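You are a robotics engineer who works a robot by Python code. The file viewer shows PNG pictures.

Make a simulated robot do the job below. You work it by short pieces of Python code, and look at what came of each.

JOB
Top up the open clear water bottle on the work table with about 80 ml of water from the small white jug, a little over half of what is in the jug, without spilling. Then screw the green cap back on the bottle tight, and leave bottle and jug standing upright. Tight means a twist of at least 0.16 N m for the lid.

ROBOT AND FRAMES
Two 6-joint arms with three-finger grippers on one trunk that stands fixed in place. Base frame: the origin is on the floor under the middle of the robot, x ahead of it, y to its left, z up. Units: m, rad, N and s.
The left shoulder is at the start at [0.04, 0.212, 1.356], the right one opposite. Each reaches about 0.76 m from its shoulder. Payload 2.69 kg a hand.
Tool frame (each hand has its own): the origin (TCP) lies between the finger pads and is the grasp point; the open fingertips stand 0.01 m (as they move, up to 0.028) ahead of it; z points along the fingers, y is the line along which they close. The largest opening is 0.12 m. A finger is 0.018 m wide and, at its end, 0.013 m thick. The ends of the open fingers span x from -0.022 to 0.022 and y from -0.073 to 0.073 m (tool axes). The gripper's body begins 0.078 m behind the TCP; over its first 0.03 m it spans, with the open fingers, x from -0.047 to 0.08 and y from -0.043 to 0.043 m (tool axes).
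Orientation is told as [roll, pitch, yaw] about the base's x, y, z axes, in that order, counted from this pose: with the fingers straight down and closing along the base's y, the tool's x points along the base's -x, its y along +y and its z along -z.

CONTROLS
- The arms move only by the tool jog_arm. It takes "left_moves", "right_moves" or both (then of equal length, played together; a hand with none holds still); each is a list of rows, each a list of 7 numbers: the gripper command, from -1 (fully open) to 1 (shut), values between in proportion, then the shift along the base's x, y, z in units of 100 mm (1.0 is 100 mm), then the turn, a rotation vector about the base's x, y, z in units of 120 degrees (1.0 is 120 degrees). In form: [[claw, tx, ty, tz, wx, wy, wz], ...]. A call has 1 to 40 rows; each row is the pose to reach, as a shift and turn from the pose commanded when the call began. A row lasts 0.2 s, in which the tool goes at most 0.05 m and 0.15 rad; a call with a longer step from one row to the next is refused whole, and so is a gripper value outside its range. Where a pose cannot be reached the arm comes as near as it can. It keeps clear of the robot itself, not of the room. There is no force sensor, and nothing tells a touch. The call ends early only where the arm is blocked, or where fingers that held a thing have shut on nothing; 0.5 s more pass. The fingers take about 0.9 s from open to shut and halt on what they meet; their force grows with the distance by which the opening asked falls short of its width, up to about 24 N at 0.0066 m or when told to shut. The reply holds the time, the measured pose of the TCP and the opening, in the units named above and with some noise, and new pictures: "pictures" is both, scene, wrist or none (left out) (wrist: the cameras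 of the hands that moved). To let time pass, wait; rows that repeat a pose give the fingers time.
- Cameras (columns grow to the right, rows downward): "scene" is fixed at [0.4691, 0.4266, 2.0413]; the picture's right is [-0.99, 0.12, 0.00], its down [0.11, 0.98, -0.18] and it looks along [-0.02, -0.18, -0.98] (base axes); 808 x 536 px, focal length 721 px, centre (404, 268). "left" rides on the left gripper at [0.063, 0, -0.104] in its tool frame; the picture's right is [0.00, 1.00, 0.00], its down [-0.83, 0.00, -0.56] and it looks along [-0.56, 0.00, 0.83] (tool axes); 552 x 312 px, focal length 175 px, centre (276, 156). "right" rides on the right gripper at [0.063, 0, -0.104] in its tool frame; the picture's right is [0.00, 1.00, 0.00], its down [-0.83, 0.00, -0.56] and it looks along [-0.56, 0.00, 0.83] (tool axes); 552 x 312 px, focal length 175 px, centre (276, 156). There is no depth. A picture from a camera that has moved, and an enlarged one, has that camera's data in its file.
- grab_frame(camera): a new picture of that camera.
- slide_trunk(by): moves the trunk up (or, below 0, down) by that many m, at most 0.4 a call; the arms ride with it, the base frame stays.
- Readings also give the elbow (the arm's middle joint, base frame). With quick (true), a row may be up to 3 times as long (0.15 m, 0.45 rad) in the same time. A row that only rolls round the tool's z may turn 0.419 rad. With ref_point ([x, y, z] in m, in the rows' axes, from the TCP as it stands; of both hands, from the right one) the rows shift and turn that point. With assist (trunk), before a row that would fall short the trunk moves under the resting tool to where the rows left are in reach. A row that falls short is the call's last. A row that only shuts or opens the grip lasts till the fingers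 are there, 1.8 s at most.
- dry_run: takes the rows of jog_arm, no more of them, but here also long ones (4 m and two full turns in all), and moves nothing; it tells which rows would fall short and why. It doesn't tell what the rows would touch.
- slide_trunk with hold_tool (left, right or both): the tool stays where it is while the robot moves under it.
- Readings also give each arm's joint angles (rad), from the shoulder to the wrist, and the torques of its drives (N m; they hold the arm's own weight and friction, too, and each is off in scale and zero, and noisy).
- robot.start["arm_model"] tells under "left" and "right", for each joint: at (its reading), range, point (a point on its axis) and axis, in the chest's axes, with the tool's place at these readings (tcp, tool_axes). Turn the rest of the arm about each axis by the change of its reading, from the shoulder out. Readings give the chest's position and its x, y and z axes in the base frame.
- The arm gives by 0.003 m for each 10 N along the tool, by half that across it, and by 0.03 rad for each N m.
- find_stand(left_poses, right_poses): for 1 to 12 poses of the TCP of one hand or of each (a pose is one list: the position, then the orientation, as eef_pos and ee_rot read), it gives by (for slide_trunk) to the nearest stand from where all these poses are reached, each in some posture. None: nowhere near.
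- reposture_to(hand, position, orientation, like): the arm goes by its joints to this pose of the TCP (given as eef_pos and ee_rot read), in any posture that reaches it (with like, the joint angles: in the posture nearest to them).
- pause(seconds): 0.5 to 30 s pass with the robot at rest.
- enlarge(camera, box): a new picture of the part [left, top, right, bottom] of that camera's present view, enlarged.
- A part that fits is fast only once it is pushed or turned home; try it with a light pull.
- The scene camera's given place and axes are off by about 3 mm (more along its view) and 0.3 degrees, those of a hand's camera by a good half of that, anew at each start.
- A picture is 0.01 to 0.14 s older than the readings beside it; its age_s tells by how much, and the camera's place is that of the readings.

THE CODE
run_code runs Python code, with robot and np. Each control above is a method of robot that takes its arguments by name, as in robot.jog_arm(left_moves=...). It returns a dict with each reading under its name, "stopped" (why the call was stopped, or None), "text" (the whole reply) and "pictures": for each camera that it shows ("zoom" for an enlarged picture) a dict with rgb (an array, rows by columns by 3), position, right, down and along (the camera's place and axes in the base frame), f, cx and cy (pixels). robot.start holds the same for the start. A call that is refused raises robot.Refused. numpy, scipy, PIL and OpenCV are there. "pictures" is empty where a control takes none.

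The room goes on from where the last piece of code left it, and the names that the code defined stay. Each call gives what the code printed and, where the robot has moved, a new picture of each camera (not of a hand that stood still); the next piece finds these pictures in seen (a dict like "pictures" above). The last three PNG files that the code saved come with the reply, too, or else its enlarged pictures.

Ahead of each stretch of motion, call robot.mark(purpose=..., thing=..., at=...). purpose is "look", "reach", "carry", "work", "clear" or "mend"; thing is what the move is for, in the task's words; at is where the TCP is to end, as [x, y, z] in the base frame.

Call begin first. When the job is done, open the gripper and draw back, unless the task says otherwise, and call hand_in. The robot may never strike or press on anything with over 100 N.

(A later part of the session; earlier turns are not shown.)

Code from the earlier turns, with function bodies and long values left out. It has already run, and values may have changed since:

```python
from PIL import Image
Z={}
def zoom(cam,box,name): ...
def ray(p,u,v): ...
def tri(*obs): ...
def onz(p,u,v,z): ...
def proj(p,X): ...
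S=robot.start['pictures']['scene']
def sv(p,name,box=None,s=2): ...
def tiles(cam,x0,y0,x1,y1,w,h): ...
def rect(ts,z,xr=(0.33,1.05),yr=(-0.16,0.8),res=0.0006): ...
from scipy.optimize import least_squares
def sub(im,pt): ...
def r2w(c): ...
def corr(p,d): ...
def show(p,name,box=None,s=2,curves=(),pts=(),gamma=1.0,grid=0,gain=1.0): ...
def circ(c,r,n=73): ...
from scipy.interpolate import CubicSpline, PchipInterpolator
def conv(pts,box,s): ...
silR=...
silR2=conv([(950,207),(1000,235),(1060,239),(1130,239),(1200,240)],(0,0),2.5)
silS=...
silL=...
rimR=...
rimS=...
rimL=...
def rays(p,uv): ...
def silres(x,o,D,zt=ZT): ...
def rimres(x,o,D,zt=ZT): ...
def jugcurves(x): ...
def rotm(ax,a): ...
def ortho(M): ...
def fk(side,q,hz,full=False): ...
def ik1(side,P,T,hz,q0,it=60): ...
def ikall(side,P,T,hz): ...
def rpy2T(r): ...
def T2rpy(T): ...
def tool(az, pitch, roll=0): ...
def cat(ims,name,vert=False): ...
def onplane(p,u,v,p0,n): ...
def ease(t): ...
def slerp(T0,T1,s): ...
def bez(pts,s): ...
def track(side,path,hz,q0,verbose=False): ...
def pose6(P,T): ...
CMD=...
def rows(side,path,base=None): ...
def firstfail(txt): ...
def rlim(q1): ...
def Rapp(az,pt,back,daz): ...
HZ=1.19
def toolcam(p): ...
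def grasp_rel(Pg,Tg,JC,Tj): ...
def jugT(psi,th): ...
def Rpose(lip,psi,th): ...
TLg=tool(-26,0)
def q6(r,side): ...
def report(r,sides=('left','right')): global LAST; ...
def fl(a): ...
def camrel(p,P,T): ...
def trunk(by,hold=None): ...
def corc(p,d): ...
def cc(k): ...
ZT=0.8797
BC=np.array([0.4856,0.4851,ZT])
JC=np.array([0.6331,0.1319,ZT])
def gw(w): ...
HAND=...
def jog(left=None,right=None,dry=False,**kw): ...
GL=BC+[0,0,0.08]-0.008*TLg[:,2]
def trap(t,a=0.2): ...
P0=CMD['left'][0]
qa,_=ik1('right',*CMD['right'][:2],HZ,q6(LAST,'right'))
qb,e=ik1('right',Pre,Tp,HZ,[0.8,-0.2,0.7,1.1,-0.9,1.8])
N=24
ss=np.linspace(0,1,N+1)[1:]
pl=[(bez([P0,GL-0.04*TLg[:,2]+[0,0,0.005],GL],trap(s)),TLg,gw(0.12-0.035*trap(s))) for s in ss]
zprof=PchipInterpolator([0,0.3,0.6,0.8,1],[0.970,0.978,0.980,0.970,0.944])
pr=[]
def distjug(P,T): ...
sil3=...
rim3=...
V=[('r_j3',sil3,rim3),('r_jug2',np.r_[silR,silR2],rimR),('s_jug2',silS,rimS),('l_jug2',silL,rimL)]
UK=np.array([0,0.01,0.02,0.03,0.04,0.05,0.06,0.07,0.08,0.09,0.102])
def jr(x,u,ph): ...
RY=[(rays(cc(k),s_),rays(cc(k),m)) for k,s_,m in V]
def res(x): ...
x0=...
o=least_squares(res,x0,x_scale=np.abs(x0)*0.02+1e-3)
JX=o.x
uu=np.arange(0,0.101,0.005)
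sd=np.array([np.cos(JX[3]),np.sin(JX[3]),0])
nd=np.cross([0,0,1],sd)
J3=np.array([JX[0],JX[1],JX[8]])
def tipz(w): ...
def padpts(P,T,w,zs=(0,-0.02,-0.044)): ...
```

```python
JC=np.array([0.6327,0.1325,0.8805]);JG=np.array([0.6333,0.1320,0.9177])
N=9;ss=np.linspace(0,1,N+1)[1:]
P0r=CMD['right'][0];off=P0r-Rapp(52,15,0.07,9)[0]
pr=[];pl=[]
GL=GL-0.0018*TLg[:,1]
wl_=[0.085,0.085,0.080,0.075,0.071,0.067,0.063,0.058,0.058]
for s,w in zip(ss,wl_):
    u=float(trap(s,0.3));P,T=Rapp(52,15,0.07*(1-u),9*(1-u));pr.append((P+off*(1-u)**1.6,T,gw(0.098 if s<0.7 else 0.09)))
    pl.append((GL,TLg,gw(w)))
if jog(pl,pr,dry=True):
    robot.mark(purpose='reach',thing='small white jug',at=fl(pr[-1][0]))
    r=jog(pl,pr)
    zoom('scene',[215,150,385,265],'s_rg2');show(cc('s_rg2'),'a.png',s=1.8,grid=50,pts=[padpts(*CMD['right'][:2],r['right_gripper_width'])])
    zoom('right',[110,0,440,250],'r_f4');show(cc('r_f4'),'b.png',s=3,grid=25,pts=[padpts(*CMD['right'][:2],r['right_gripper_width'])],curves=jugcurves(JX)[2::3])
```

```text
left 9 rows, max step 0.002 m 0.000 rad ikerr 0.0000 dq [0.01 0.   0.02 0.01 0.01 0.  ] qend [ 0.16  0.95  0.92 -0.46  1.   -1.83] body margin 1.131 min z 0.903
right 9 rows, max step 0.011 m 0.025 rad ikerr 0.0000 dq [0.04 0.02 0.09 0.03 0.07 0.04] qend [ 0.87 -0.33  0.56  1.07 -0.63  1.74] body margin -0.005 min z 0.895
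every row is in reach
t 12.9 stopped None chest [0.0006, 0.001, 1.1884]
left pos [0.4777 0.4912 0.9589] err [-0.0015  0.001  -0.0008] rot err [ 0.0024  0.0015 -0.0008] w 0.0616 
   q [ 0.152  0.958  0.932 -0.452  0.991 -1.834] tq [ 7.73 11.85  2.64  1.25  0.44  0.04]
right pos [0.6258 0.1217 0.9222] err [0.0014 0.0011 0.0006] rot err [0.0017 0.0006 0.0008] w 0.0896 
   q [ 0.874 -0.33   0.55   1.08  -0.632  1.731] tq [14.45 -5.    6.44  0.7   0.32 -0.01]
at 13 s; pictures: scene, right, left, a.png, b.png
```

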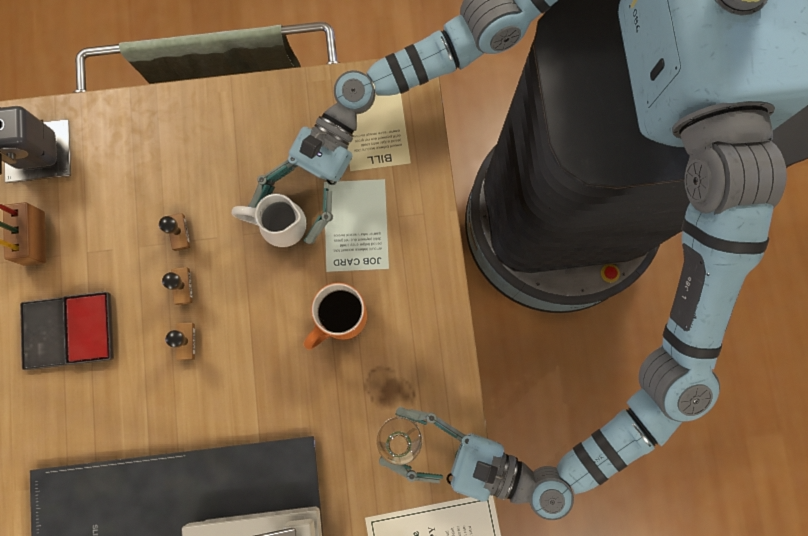

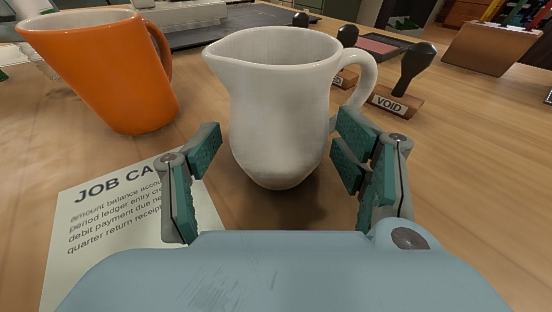

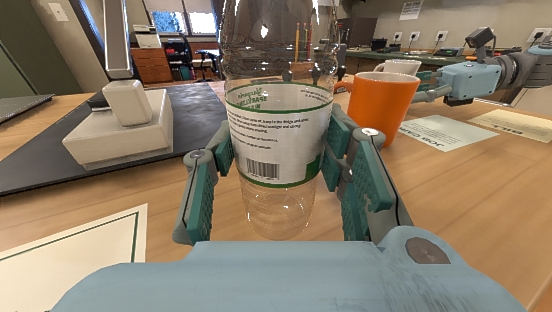

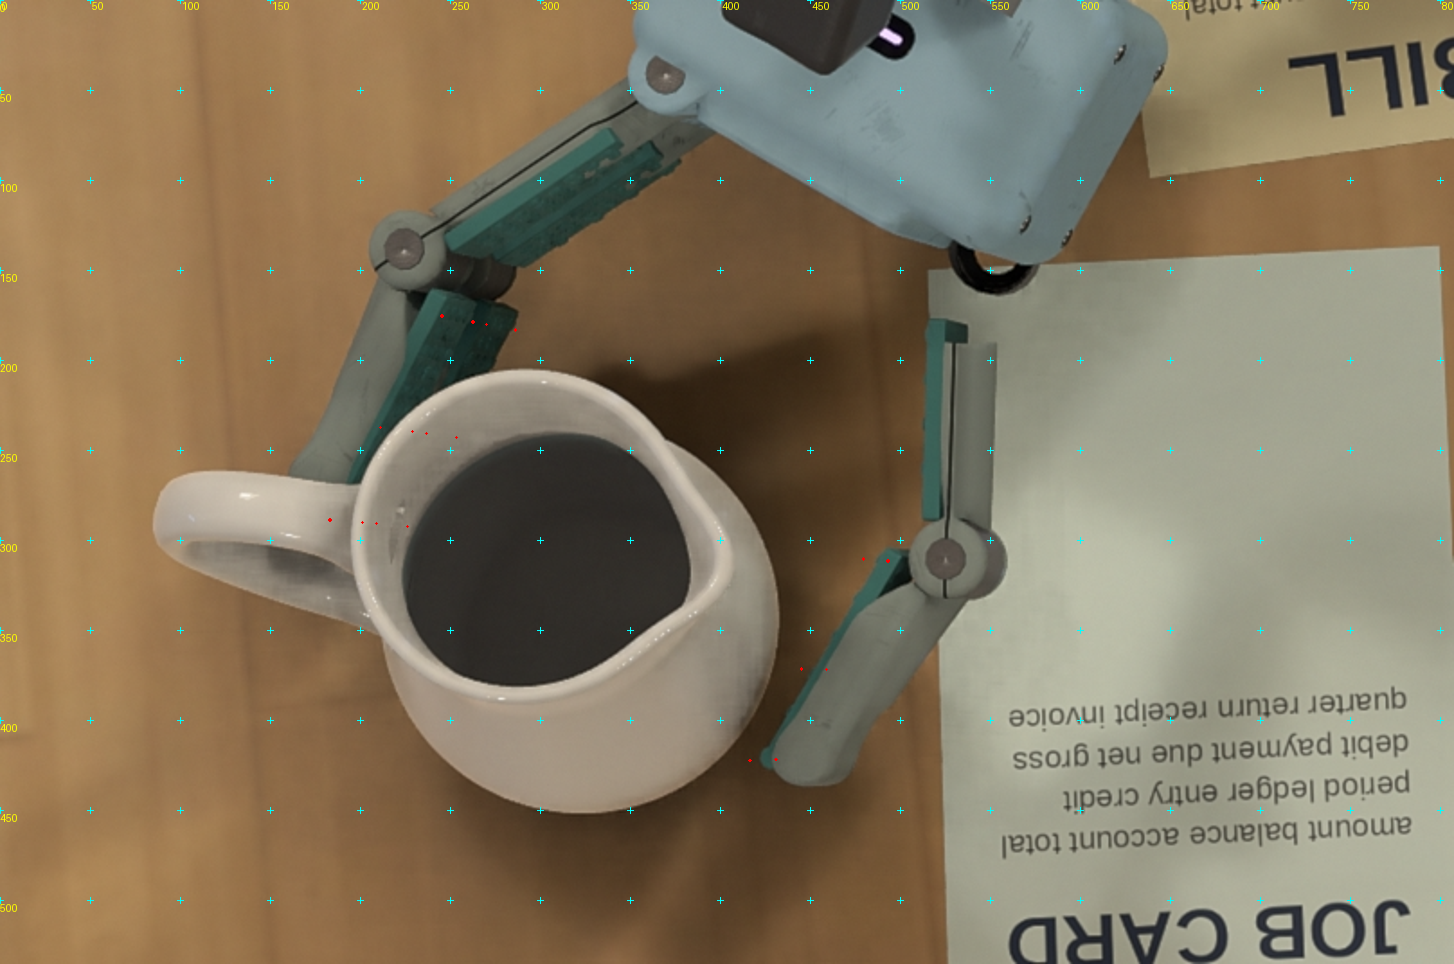

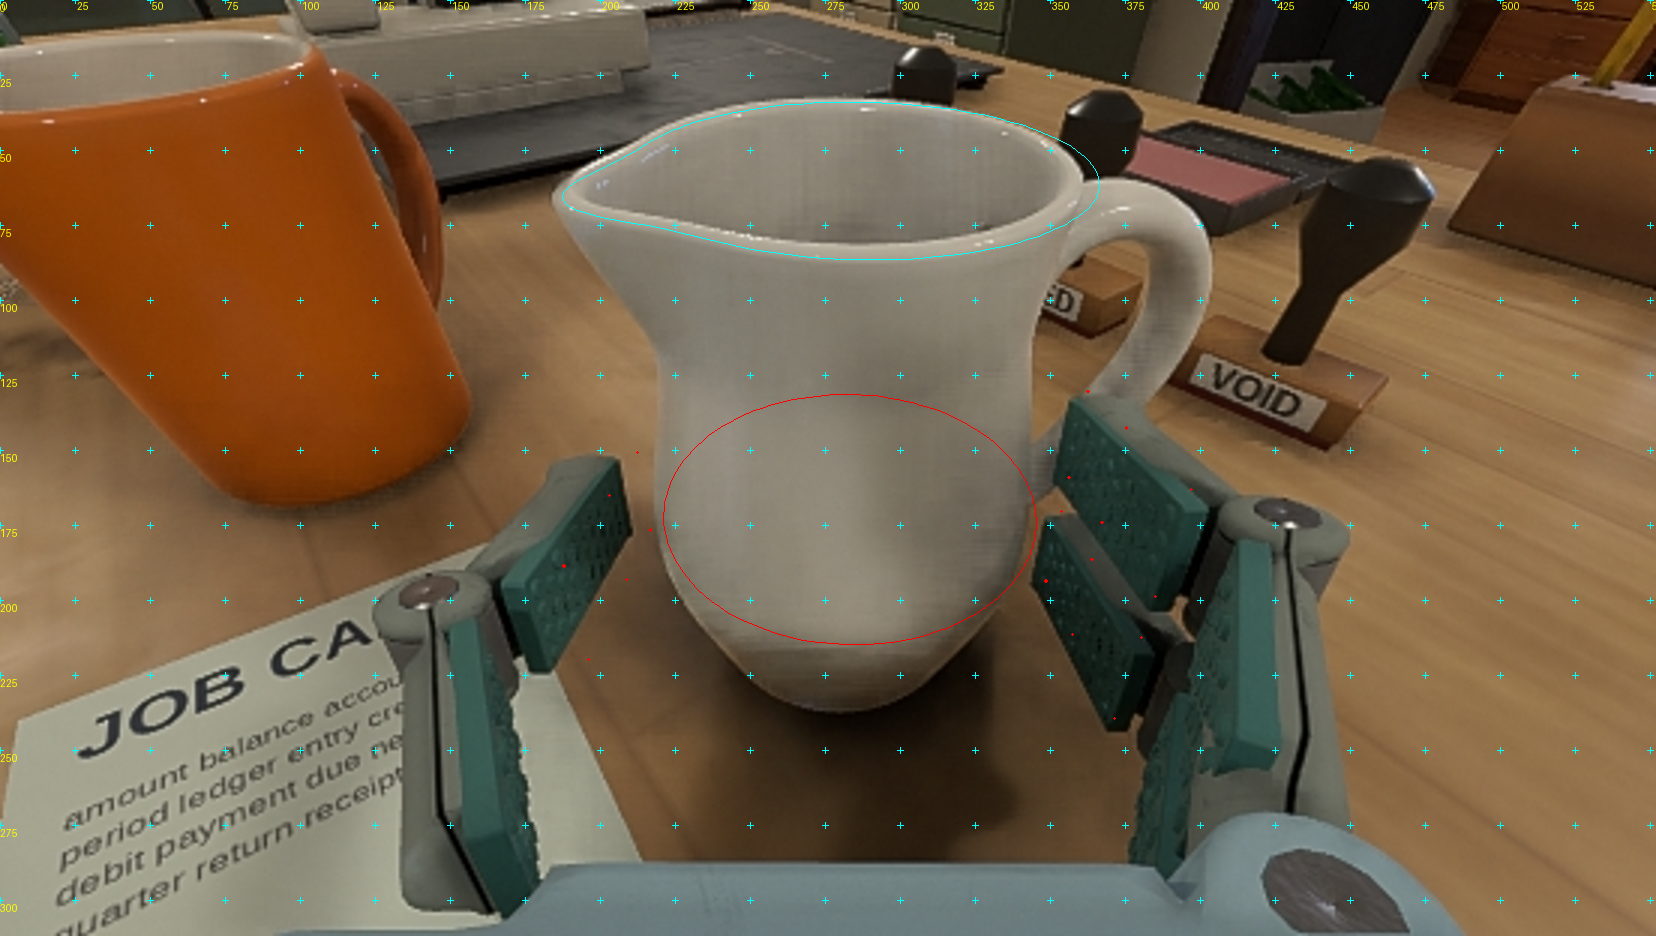

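```python
P,T,_=CMD['right']
r=jog(right=[(P,T,gw(w)) for w in (0.083,0.078,0.073)]+[(P,T,1.0)])
zoom('scene',[215,150,385,265],'s_rg3');show(cc('s_rg3'),'a.png',s=1.8,grid=50,curves=jugcurves(JX)[2::3],pts=[padpts(*CMD['right'][:2],r['right_gripper_width'])])
zoom('right',[110,0,440,250],'r_f5');show(cc('r_f5'),'b.png',s=3,grid=25)
zoom('scene',[360,385,540,505],'s_lg2');show(cc('s_lg2'),'c.png',(40,60,420,470),s=2.5,grid=25,curves=[circ(BC+[0,0,0.2133],0.013),circ(BC+[0,0,0.1975],0.0163)])
zoom('left',[150,80,430,245],'l_g2');zoom('left',[215,172,345,245],'l_w0');
```

```text
t 14.9 stopped None chest [0.0003, 0.0005, 1.1884]
right pos [0.6261 0.1214 0.9226] err [0.0017 0.0008 0.001 ] rot err [ 0.0024 -0.0002 -0.0001] w 0.0742 
   q [ 0.876 -0.33   0.546  1.077 -0.628  1.733] tq [14.83 -4.56  5.74  0.58 -0.04  0.01]
at 15 s; pictures: scene, right, left, a.png, b.png, c.png
```

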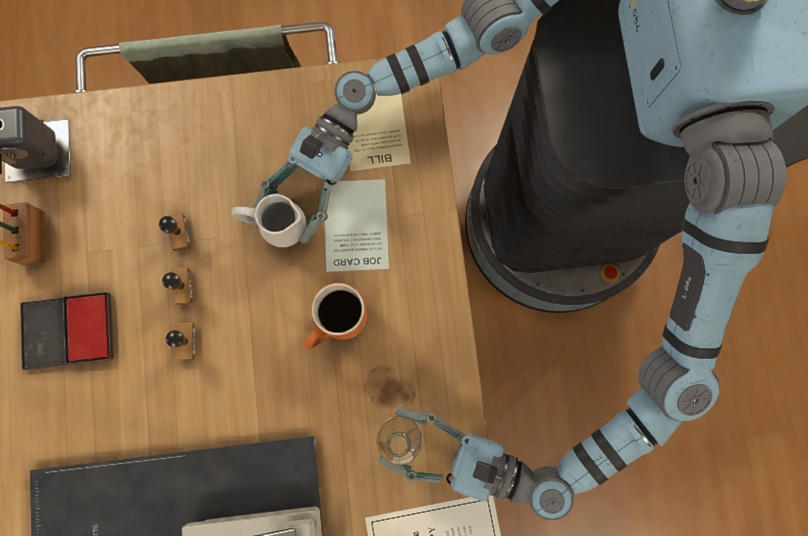

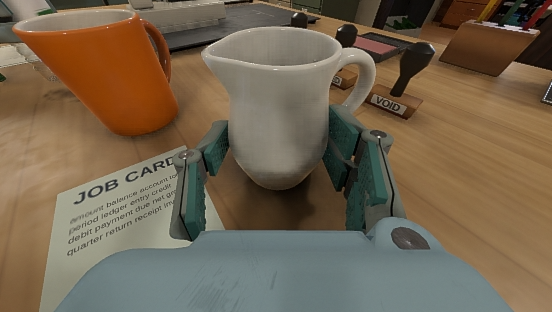

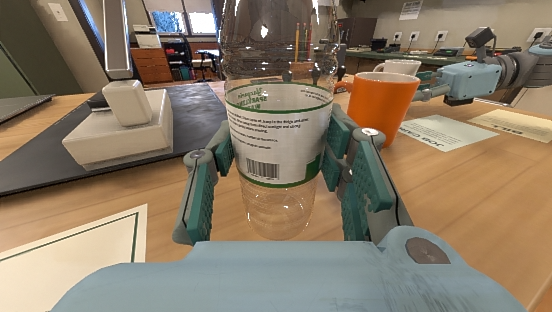

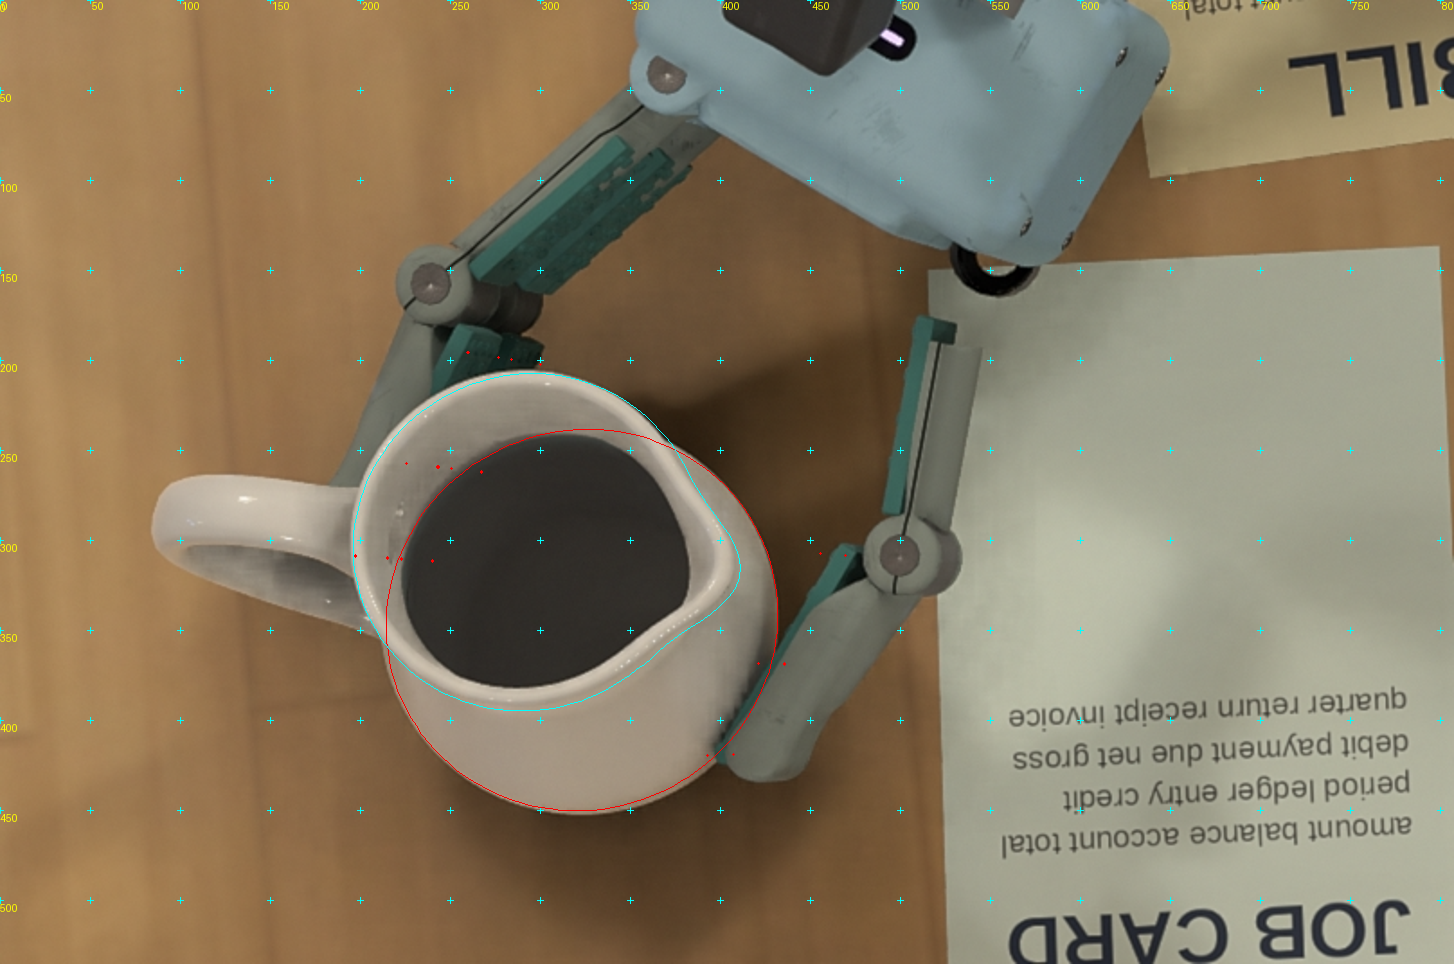

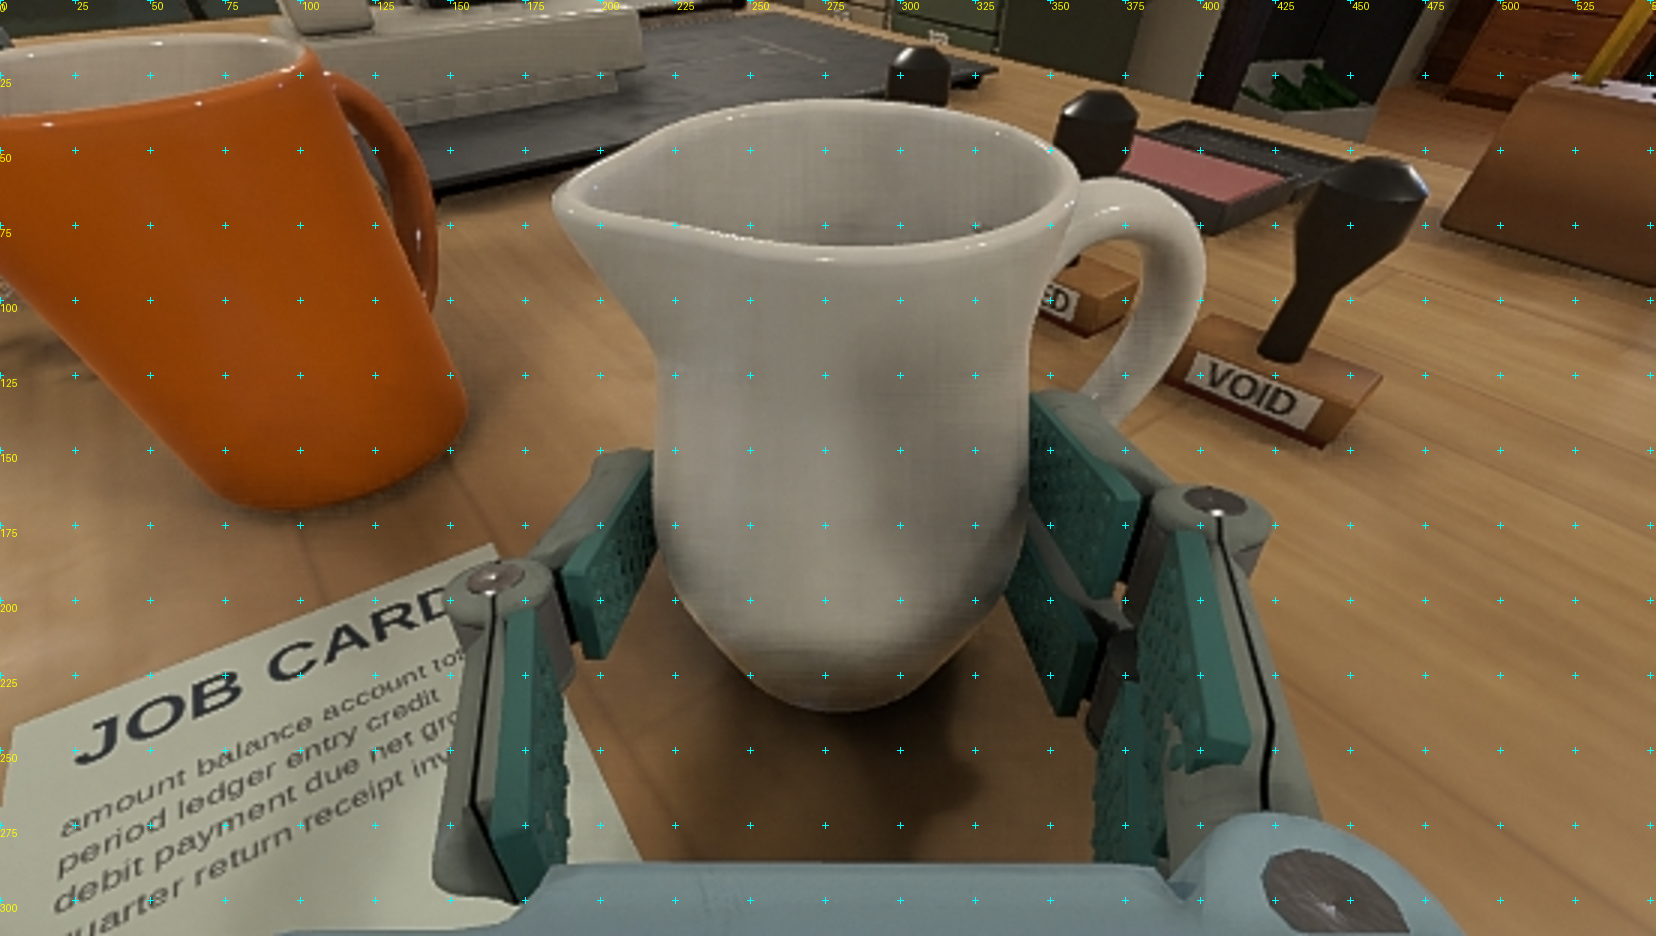

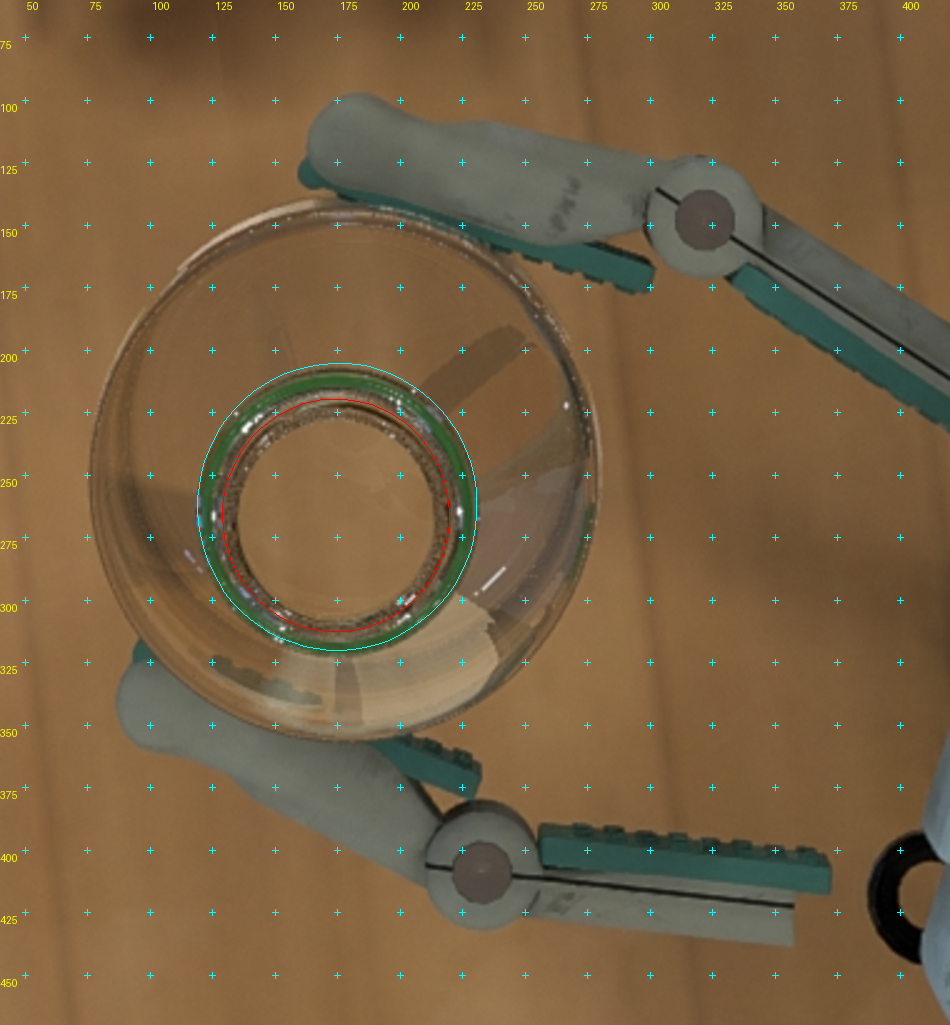

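```python
bs=conv([(290,400),(255,520),(215,660),(180,790),(156,890),(537,400),(570,510),(612,660),(648,800),(664,890)],(150,0),3)
o_,D=rays(cc('l_b2'),bs);out=[]
for d in D:
    t=((BC-o_)[:2]@d[:2])/(d[:2]@d[:2]);X=o_+t*d-BC;out.append((round(float(X[2]),4),round(float(np.hypot(*X[:2])),4)))
print(sorted(out))
JC=np.array([0.6329,0.1326,0.8808]);Tj0=jugT(165.2,0)
REL=grasp_rel(*CMD['right'][:2],JC,Tj0);LIP=np.array([0.0383,0,0.1003]);GR=[np.copy(a) for a in CMD['right'][:2]]
HB=0.2133
BREL=(TLg.T@(BC+[0,0.0004,0]-GL))   # bottle base in left tool frame; bottle axis = tool x
MREL=BREL+[HB,0,0]
def Lpose(mouth,azL,beta,tdir):
    ax=np.cross([0,0,1],[np.cos(np.radians(tdir)),np.sin(np.radians(tdir)),0]);T=rotm(ax,np.radians(beta))@tool(azL,0);return mouth-T@MREL,T
BU=np.array([0,0.137,0.15,0.17,0.189,0.195,0.1955,0.203,0.2035,HB]);BR=np.array([.0318,.0318,.0285,.0205,.013,.013,.0167,.0163,.014,.0135])
pu=np.linspace(0,HB,400);prof=np.c_[np.interp(pu,BU,BR),pu]
def bdist(X,mouth,axis):
    Y=X-mouth;u=Y@axis+HB;rr=np.linalg.norm(Y-np.outer(Y@axis,axis),axis=1)
    d=np.sqrt((rr[:,None]-prof[:,0])**2+(u[:,None]-prof[:,1])**2).min(1)
    return np.where((u<HB)&(rr<np.interp(u,BU,BR)),-d,d)
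a=np.linspace(0,6.28,24)
THUMB=np.array([[x,-0.0495+0.0088*np.cos(t),-0.0285+0.0088*np.sin(t)] for t in a for x in (-.012,0,.012)]+[[x,-0.051,z] for x in (-.009,.009) for z in np.linspace(-.028,.024,10)]+[[x,-0.057+0.017*s,-0.03-0.056*s] for x in(-.01,.01) for s in np.linspace(0,1,10)])
BODY=np.array([[x,y,-0.078] for x in np.linspace(-.047,.04,8) for y in np.linspace(-.043,.043,6)]+[[x,y,-0.085] for x in np.linspace(.04,.085,4) for y in (-.02,0,.02)])
uu,pp=np.meshgrid(np.linspace(0,0.0995,40),np.linspace(-0.8,0.8,17));rr=jr(JX,uu,pp+JX[3]);JUGP=np.c_[(rr*np.cos(pp)).ravel(),(rr*np.sin(pp)).ravel(),uu.ravel()]
M=np.array([0.53,0.08,1.10])
for beta,tdir in ((0,0),(15,0),(25,0),(25,-15),(32,0)):
    PL,TL_=Lpose(M,-65,beta,tdir);ax=TL_[:,0];out=[]
    for th in (42,49,56,64,70):
        lip=M+[0.005,0,0.008];P,T=Rpose(lip,180,th);Tj=jugT(180,th)
        out.append([round(1000*float(bdist(X,M,ax).min())) for X in (THUMB@T.T+P,BODY@T.T+P,(JUGP-LIP)@Tj.T+lip)])
    q,e=ik1('left',PL,TL_,HZ,[0.3,0.4,1.4,-1.0,1.2,-1.2])
    print(beta,tdir,out,q.round(2),round(e,4),'base low',(M-ax*HB)[2]-0.032*np.sin(np.radians(beta)))
```

```text
[(0.1362, 0.0312), (0.1367, 0.0318), (0.1472, 0.0288), (0.148, 0.0273), (0.1623, 0.0222), (0.1624, 0.0231), (0.1764, 0.0169), (0.1774, 0.0173), (0.1875, 0.0127), (0.1875, 0.0131)]
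0 0 [[-4, 42, 3], [1, 42, 4], [6, 41, 5], [12, 41, 6], [17, 40, 7]] [ 0.48  0.2   1.29 -1.47  1.2  -1.36] 0.0 base low 0.8867
15 0 [[5, 42, 6], [11, 41, 7], [16, 41, 9], [23, 40, 10], [27, 40, 11]] [ 0.38  0.24  1.56 -1.6   1.22 -0.9 ] 0.0 base low 0.8856858118092612
25 0 [[12, 41, 8], [18, 41, 10], [23, 40, 11], [27, 40, 12], [29, 40, 13]] [ 0.35  0.26  1.7  -1.67  1.28 -0.6 ] 0.0 base low 0.8931607646493803
25 -15 [[14, 43, 8], [19, 42, 10], [24, 42, 11], [27, 42, 12], [30, 42, 12]] [ 0.4   0.3   1.71 -1.71  1.36 -0.59] 0.0 base low 0.8931607646493803
32 0 [[17, 41, 10], [22, 40, 11], [25, 40, 13], [29, 40, 14], [31, 41, 14]] [ 0.35  0.28  1.78 -1.69  1.33 -0.4 ] 0.0 base low 0.9021539246343718
at 15 s; pictures: none, as the robot has not moved
```

```python
M=np.array([0.53,0.08,1.11]);BETA=20;TDIR=-10;AZL=-65
PLp,TLp=Lpose(M,AZL,BETA,TDIR)
lip0=JC+Tj0@LIP
PS,TS_=Rpose(M+[0.035,0,0.02],180,33)
N=24;ss=np.linspace(0,1,N+1)[1:];pl=[];pr=[];cl=[]
for s in ss:
    u=float(ease(s))
    P=bez([GL,GL+[-0.005,0,0.06],np.array([0.40,0.40,0.995]),np.array([0.41,0.16,0.99]),PLp],u)
    T=Lpose(M,-26+(AZL+26)*u,BETA*float(ease((s-0.45)/0.55)),TDIR)[1];pl.append((P,T))
    Pr=bez([GR[0],GR[0]+[0,-0.008,0.05],PS+[0.012,0,-0.06],PS],u)
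    Tr=jugT(165.2+14.8*(1-(1-u)**3),33*float(ease((s-0.3)/0.7)))@REL[1];pr.append((Pr,Tr))
    cl.append((round(1000*float(bdist(THUMB@Tr.T+Pr,P+T@MREL,T[:,0]).min())),round(1000*float(np.linalg.norm((np.r_[HAND*[1,0.7,1],[BREL]]@T.T+P)[:,:2]-[0.553,0.289],axis=1).min()-0.043)),round(1000*float((P+T@BREL)[2]-0.032*np.hypot(*T[:2,0])-ZT))))
print(cl)
ok=jog(pl,pr,dry=True)
```

```text
[(302, 123, 1), (302, 124, 5), (303, 124, 9), (303, 124, 15), (302, 123, 21), (299, 121, 27), (295, 117, 31), (287, 113, 35), (277, 108, 37), (264, 103, 38), (248, 91, 38), (229, 65, 37), (208, 43, 35), (186, 30, 33), (164, 32, 30), (142, 48, 28), (121, 51, 25), (99, 57, 24), (80, 67, 22), (64, 76, 21), (48, 68, 20), (36, 61, 19), (29, 57, 19), (26, 56, 19)]
left 24 rows, max step 0.035 m 0.053 rad ikerr 0.0000 dq [0.07 0.12 0.11 0.24 0.1  0.21] qend [ 0.4   0.28  1.67 -1.67  1.29 -0.69] body margin 0.471 min z 0.904
right 24 rows, max step 0.012 m 0.051 rad ikerr 0.0000 dq [0.02 0.01 0.04 0.01 0.04 0.03] qend [ 0.96 -0.18  0.95  1.23 -1.02  1.46] body margin -0.005 min z 0.896
every row is in reach
at 15 s; pictures: scene
```

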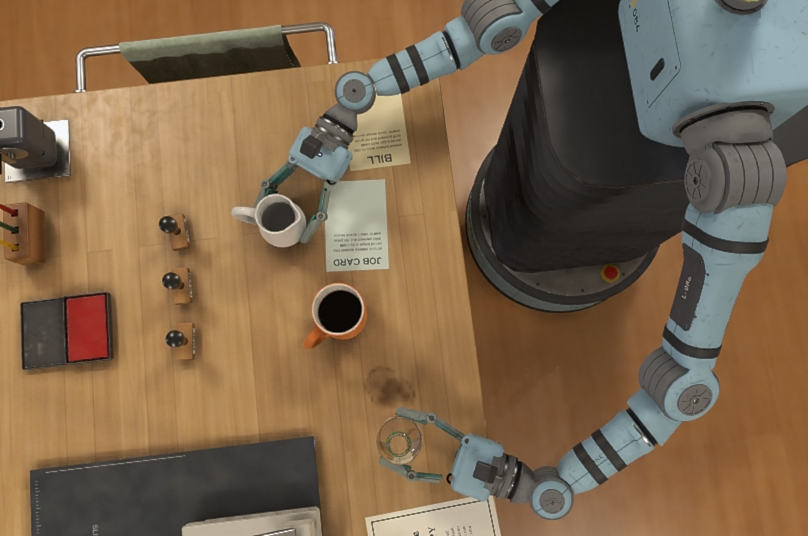

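```python
def carry(u):
    P=bez([GL,GL+[-0.005,0,0.06],np.array([0.40,0.40,0.995]),np.array([0.41,0.16,0.99]),PLp],u)
    T=Lpose(M,-26+(AZL+26)*u,BETA*float(np.clip((u-0.42)/0.58,0,1))**1.4,TDIR)[1]
    Pr=bez([GR[0],GR[0]+[0,-0.008,0.05],PS+[0.012,0,-0.06],PS],u)
    Tr=jugT(165.2+14.8*(1-(1-u)**3),33*float(np.clip((u-0.2)/0.8,0,1))**1.4)@REL[1]
    return (P,T),(Pr,Tr)
c=[carry(0.11*float(ease(s))) for s in np.linspace(0,1,6)[1:]];pl=[a for a,b in c];pr=[b for a,b in c]
if jog(pl,pr,dry=True):
    robot.mark(purpose='carry',thing='small white jug and clear water bottle',at=fl(PS))
    r=jog(pl,pr)
    zoom('right',[110,0,440,250],'r_f6')
    a=Z['r_f5']['rgb'].mean(2);b=Z['r_f6']['rgb'].mean(2)
    Image.fromarray(np.stack([a,b,b],-1).astype(np.uint8)).resize((1380,780),Image.BICUBIC).save('a.png')
```

```text
left 5 rows, max step 0.007 m 0.022 rad ikerr 0.0000 dq [0.01 0.01 0.01 0.01 0.02 0.02] qend [ 0.16  1.    0.95 -0.46  1.06 -1.78] body margin 1.131 min z 0.906
right 5 rows, max step 0.005 m 0.023 rad ikerr 0.0000 dq [0.02 0.01 0.01 0.01 0.03 0.  ] qend [ 0.93 -0.3   0.53  1.1  -0.73  1.73] body margin -0.005 min z 0.897
every row is in reach
t 17.2 stopped None chest [-0.0001, 0.0009, 1.1885]
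left pos [0.4721 0.4828 0.9804] err [-0.0007 -0.0006 -0.0001] rot err [ 0.0006  0.0006 -0.0059] w 0.0616 
   q [ 0.155  1.004  0.956 -0.461  1.059 -1.778] tq [ 7.77 12.21  2.47  1.32  0.38  0.02]
right pos [0.6248 0.1179 0.9379] err [ 0.      0.0012 -0.0008] rot err [ 0.001  -0.0003  0.0008] w 0.0742 
   q [ 0.918 -0.302  0.553  1.084 -0.738  1.747] tq [16.98 -4.75  8.76  0.81  0.39  0.22]
at 17 s; pictures: scene, right, left, a.png
```

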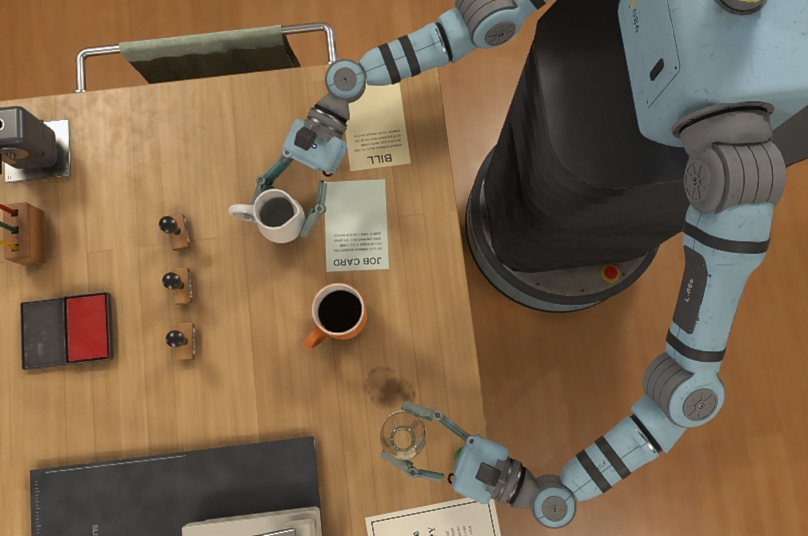

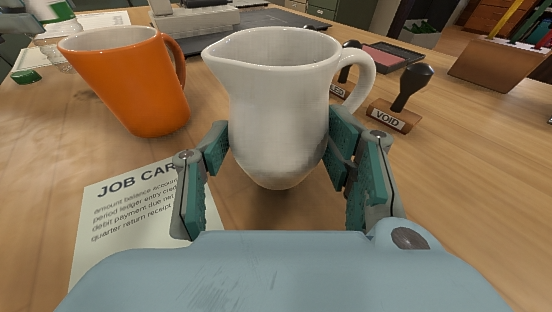

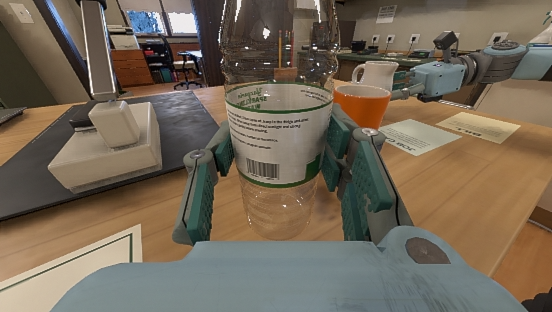

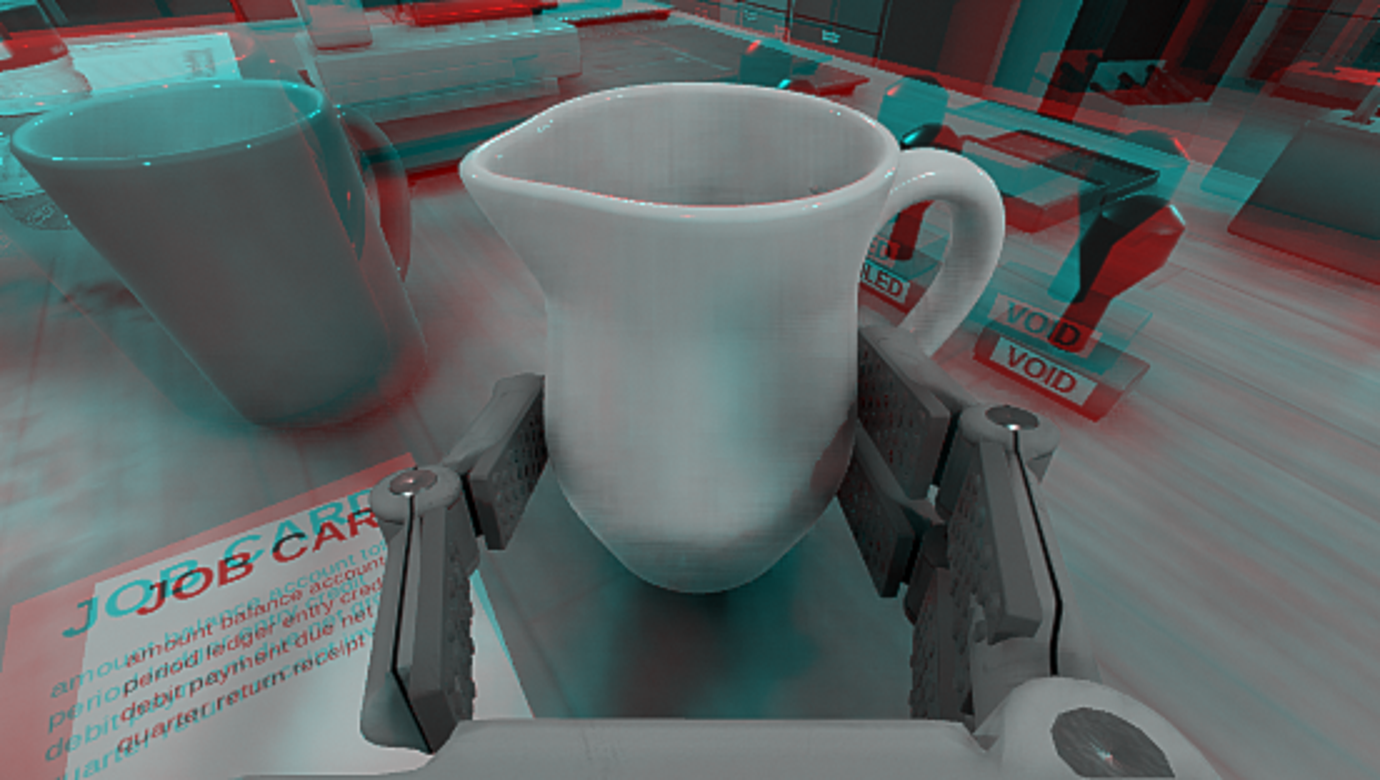

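```python
c=[carry(0.11+0.89*float(ease(s))) for s in np.linspace(0,1,22)[1:]];pl=[a for a,b in c];pr=[b for a,b in c]
print([round(1000*float(bdist(THUMB@Tr.T+Pr,P+T@MREL,T[:,0]).min())) for (P,T),(Pr,Tr) in c])
def state():
    P,T=CMD['right'][:2];Tj=T@REL[1].T;J0=P-Tj@REL[0]
    Pl,Tl=CMD['left'][:2];return J0,Tj,Pl+Tl@MREL,Tl
def ring(c,Tl,r,n=73):
    t=np.linspace(0,2*np.pi,n);return c+r*(np.outer(np.cos(t),Tl[:,1])+np.outer(np.sin(t),Tl[:,2]))
def rimcurve(J0,Tj,inset=0.0016):
    ph=np.linspace(-np.pi,np.pi,181);rr=jr(JX,np.full_like(ph,JX[2]),ph+JX[3])-inset
    return np.c_[rr*np.cos(ph),rr*np.sin(ph),0*ph+JX[2]]@Tj.T+J0
if jog(pl,pr,dry=True):
    r=jog(pl,pr)
    J0,Tj,Mm,Tl=state();cv=[rimcurve(J0,Tj),ring(Mm,Tl,0.012),ring(Mm-Tl[:,0]*0.0135,Tl,0.016)]
    u,v=proj(S,M).astype(int);SB=[int(u-85),int(v-45),int(u+50),int(v+45)]
    zoom('scene',SB,'s_p1');show(cc('s_p1'),'a.png',s=1.8,grid=50,curves=cv)
    zoom('right',[40,0,380,192],'r_p1');show(cc('r_p1'),'b.png',s=2.8,grid=25,curves=cv)
    zoom('left',[205,160,355,245],'l_w1');show(cc('l_w1'),'c.png',s=2.5,grid=25)
```

```text
[301, 301, 299, 296, 291, 283, 272, 258, 241, 221, 199, 176, 152, 130, 106, 85, 67, 51, 37, 29, 26]
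left 21 rows, max step 0.036 m 0.056 rad ikerr 0.0000 dq [0.08 0.13 0.11 0.26 0.11 0.23] qend [ 0.4   0.28  1.67 -1.67  1.29 -0.69] body margin 0.471 min z 0.925
right 21 rows, max step 0.013 m 0.051 rad ikerr 0.0000 dq [0.02 0.01 0.04 0.01 0.03 0.03] qend [ 0.96 -0.18  0.95  1.23 -1.02  1.46] body margin 0.037 min z 0.913
every row is in reach
t 21.9 stopped None chest [0.0, 0.0005, 1.1885]
left pos [0.484  0.0963 0.9851] err [ 0.0007  0.0007 -0.0008] rot err [ 0.001   0.0016 -0.0022] w 0.0616 
   q [ 0.394  0.281  1.674 -1.672  1.292 -0.689] tq [10.25  2.13  4.73  1.25 -0.82  0.  ]
right pos [0.6263 0.0668 1.0987] err [0.0011 0.0006 0.0006] rot err [ 0.0023 -0.0029 -0.0058] w 0.0742 
   q [ 0.955 -0.185  0.955  1.227 -1.019  1.457] tq [17.64 -3.84  7.5   1.79  1.03  0.01]
at 22 s; pictures: scene, right, left, a.png, b.png, c.png
```

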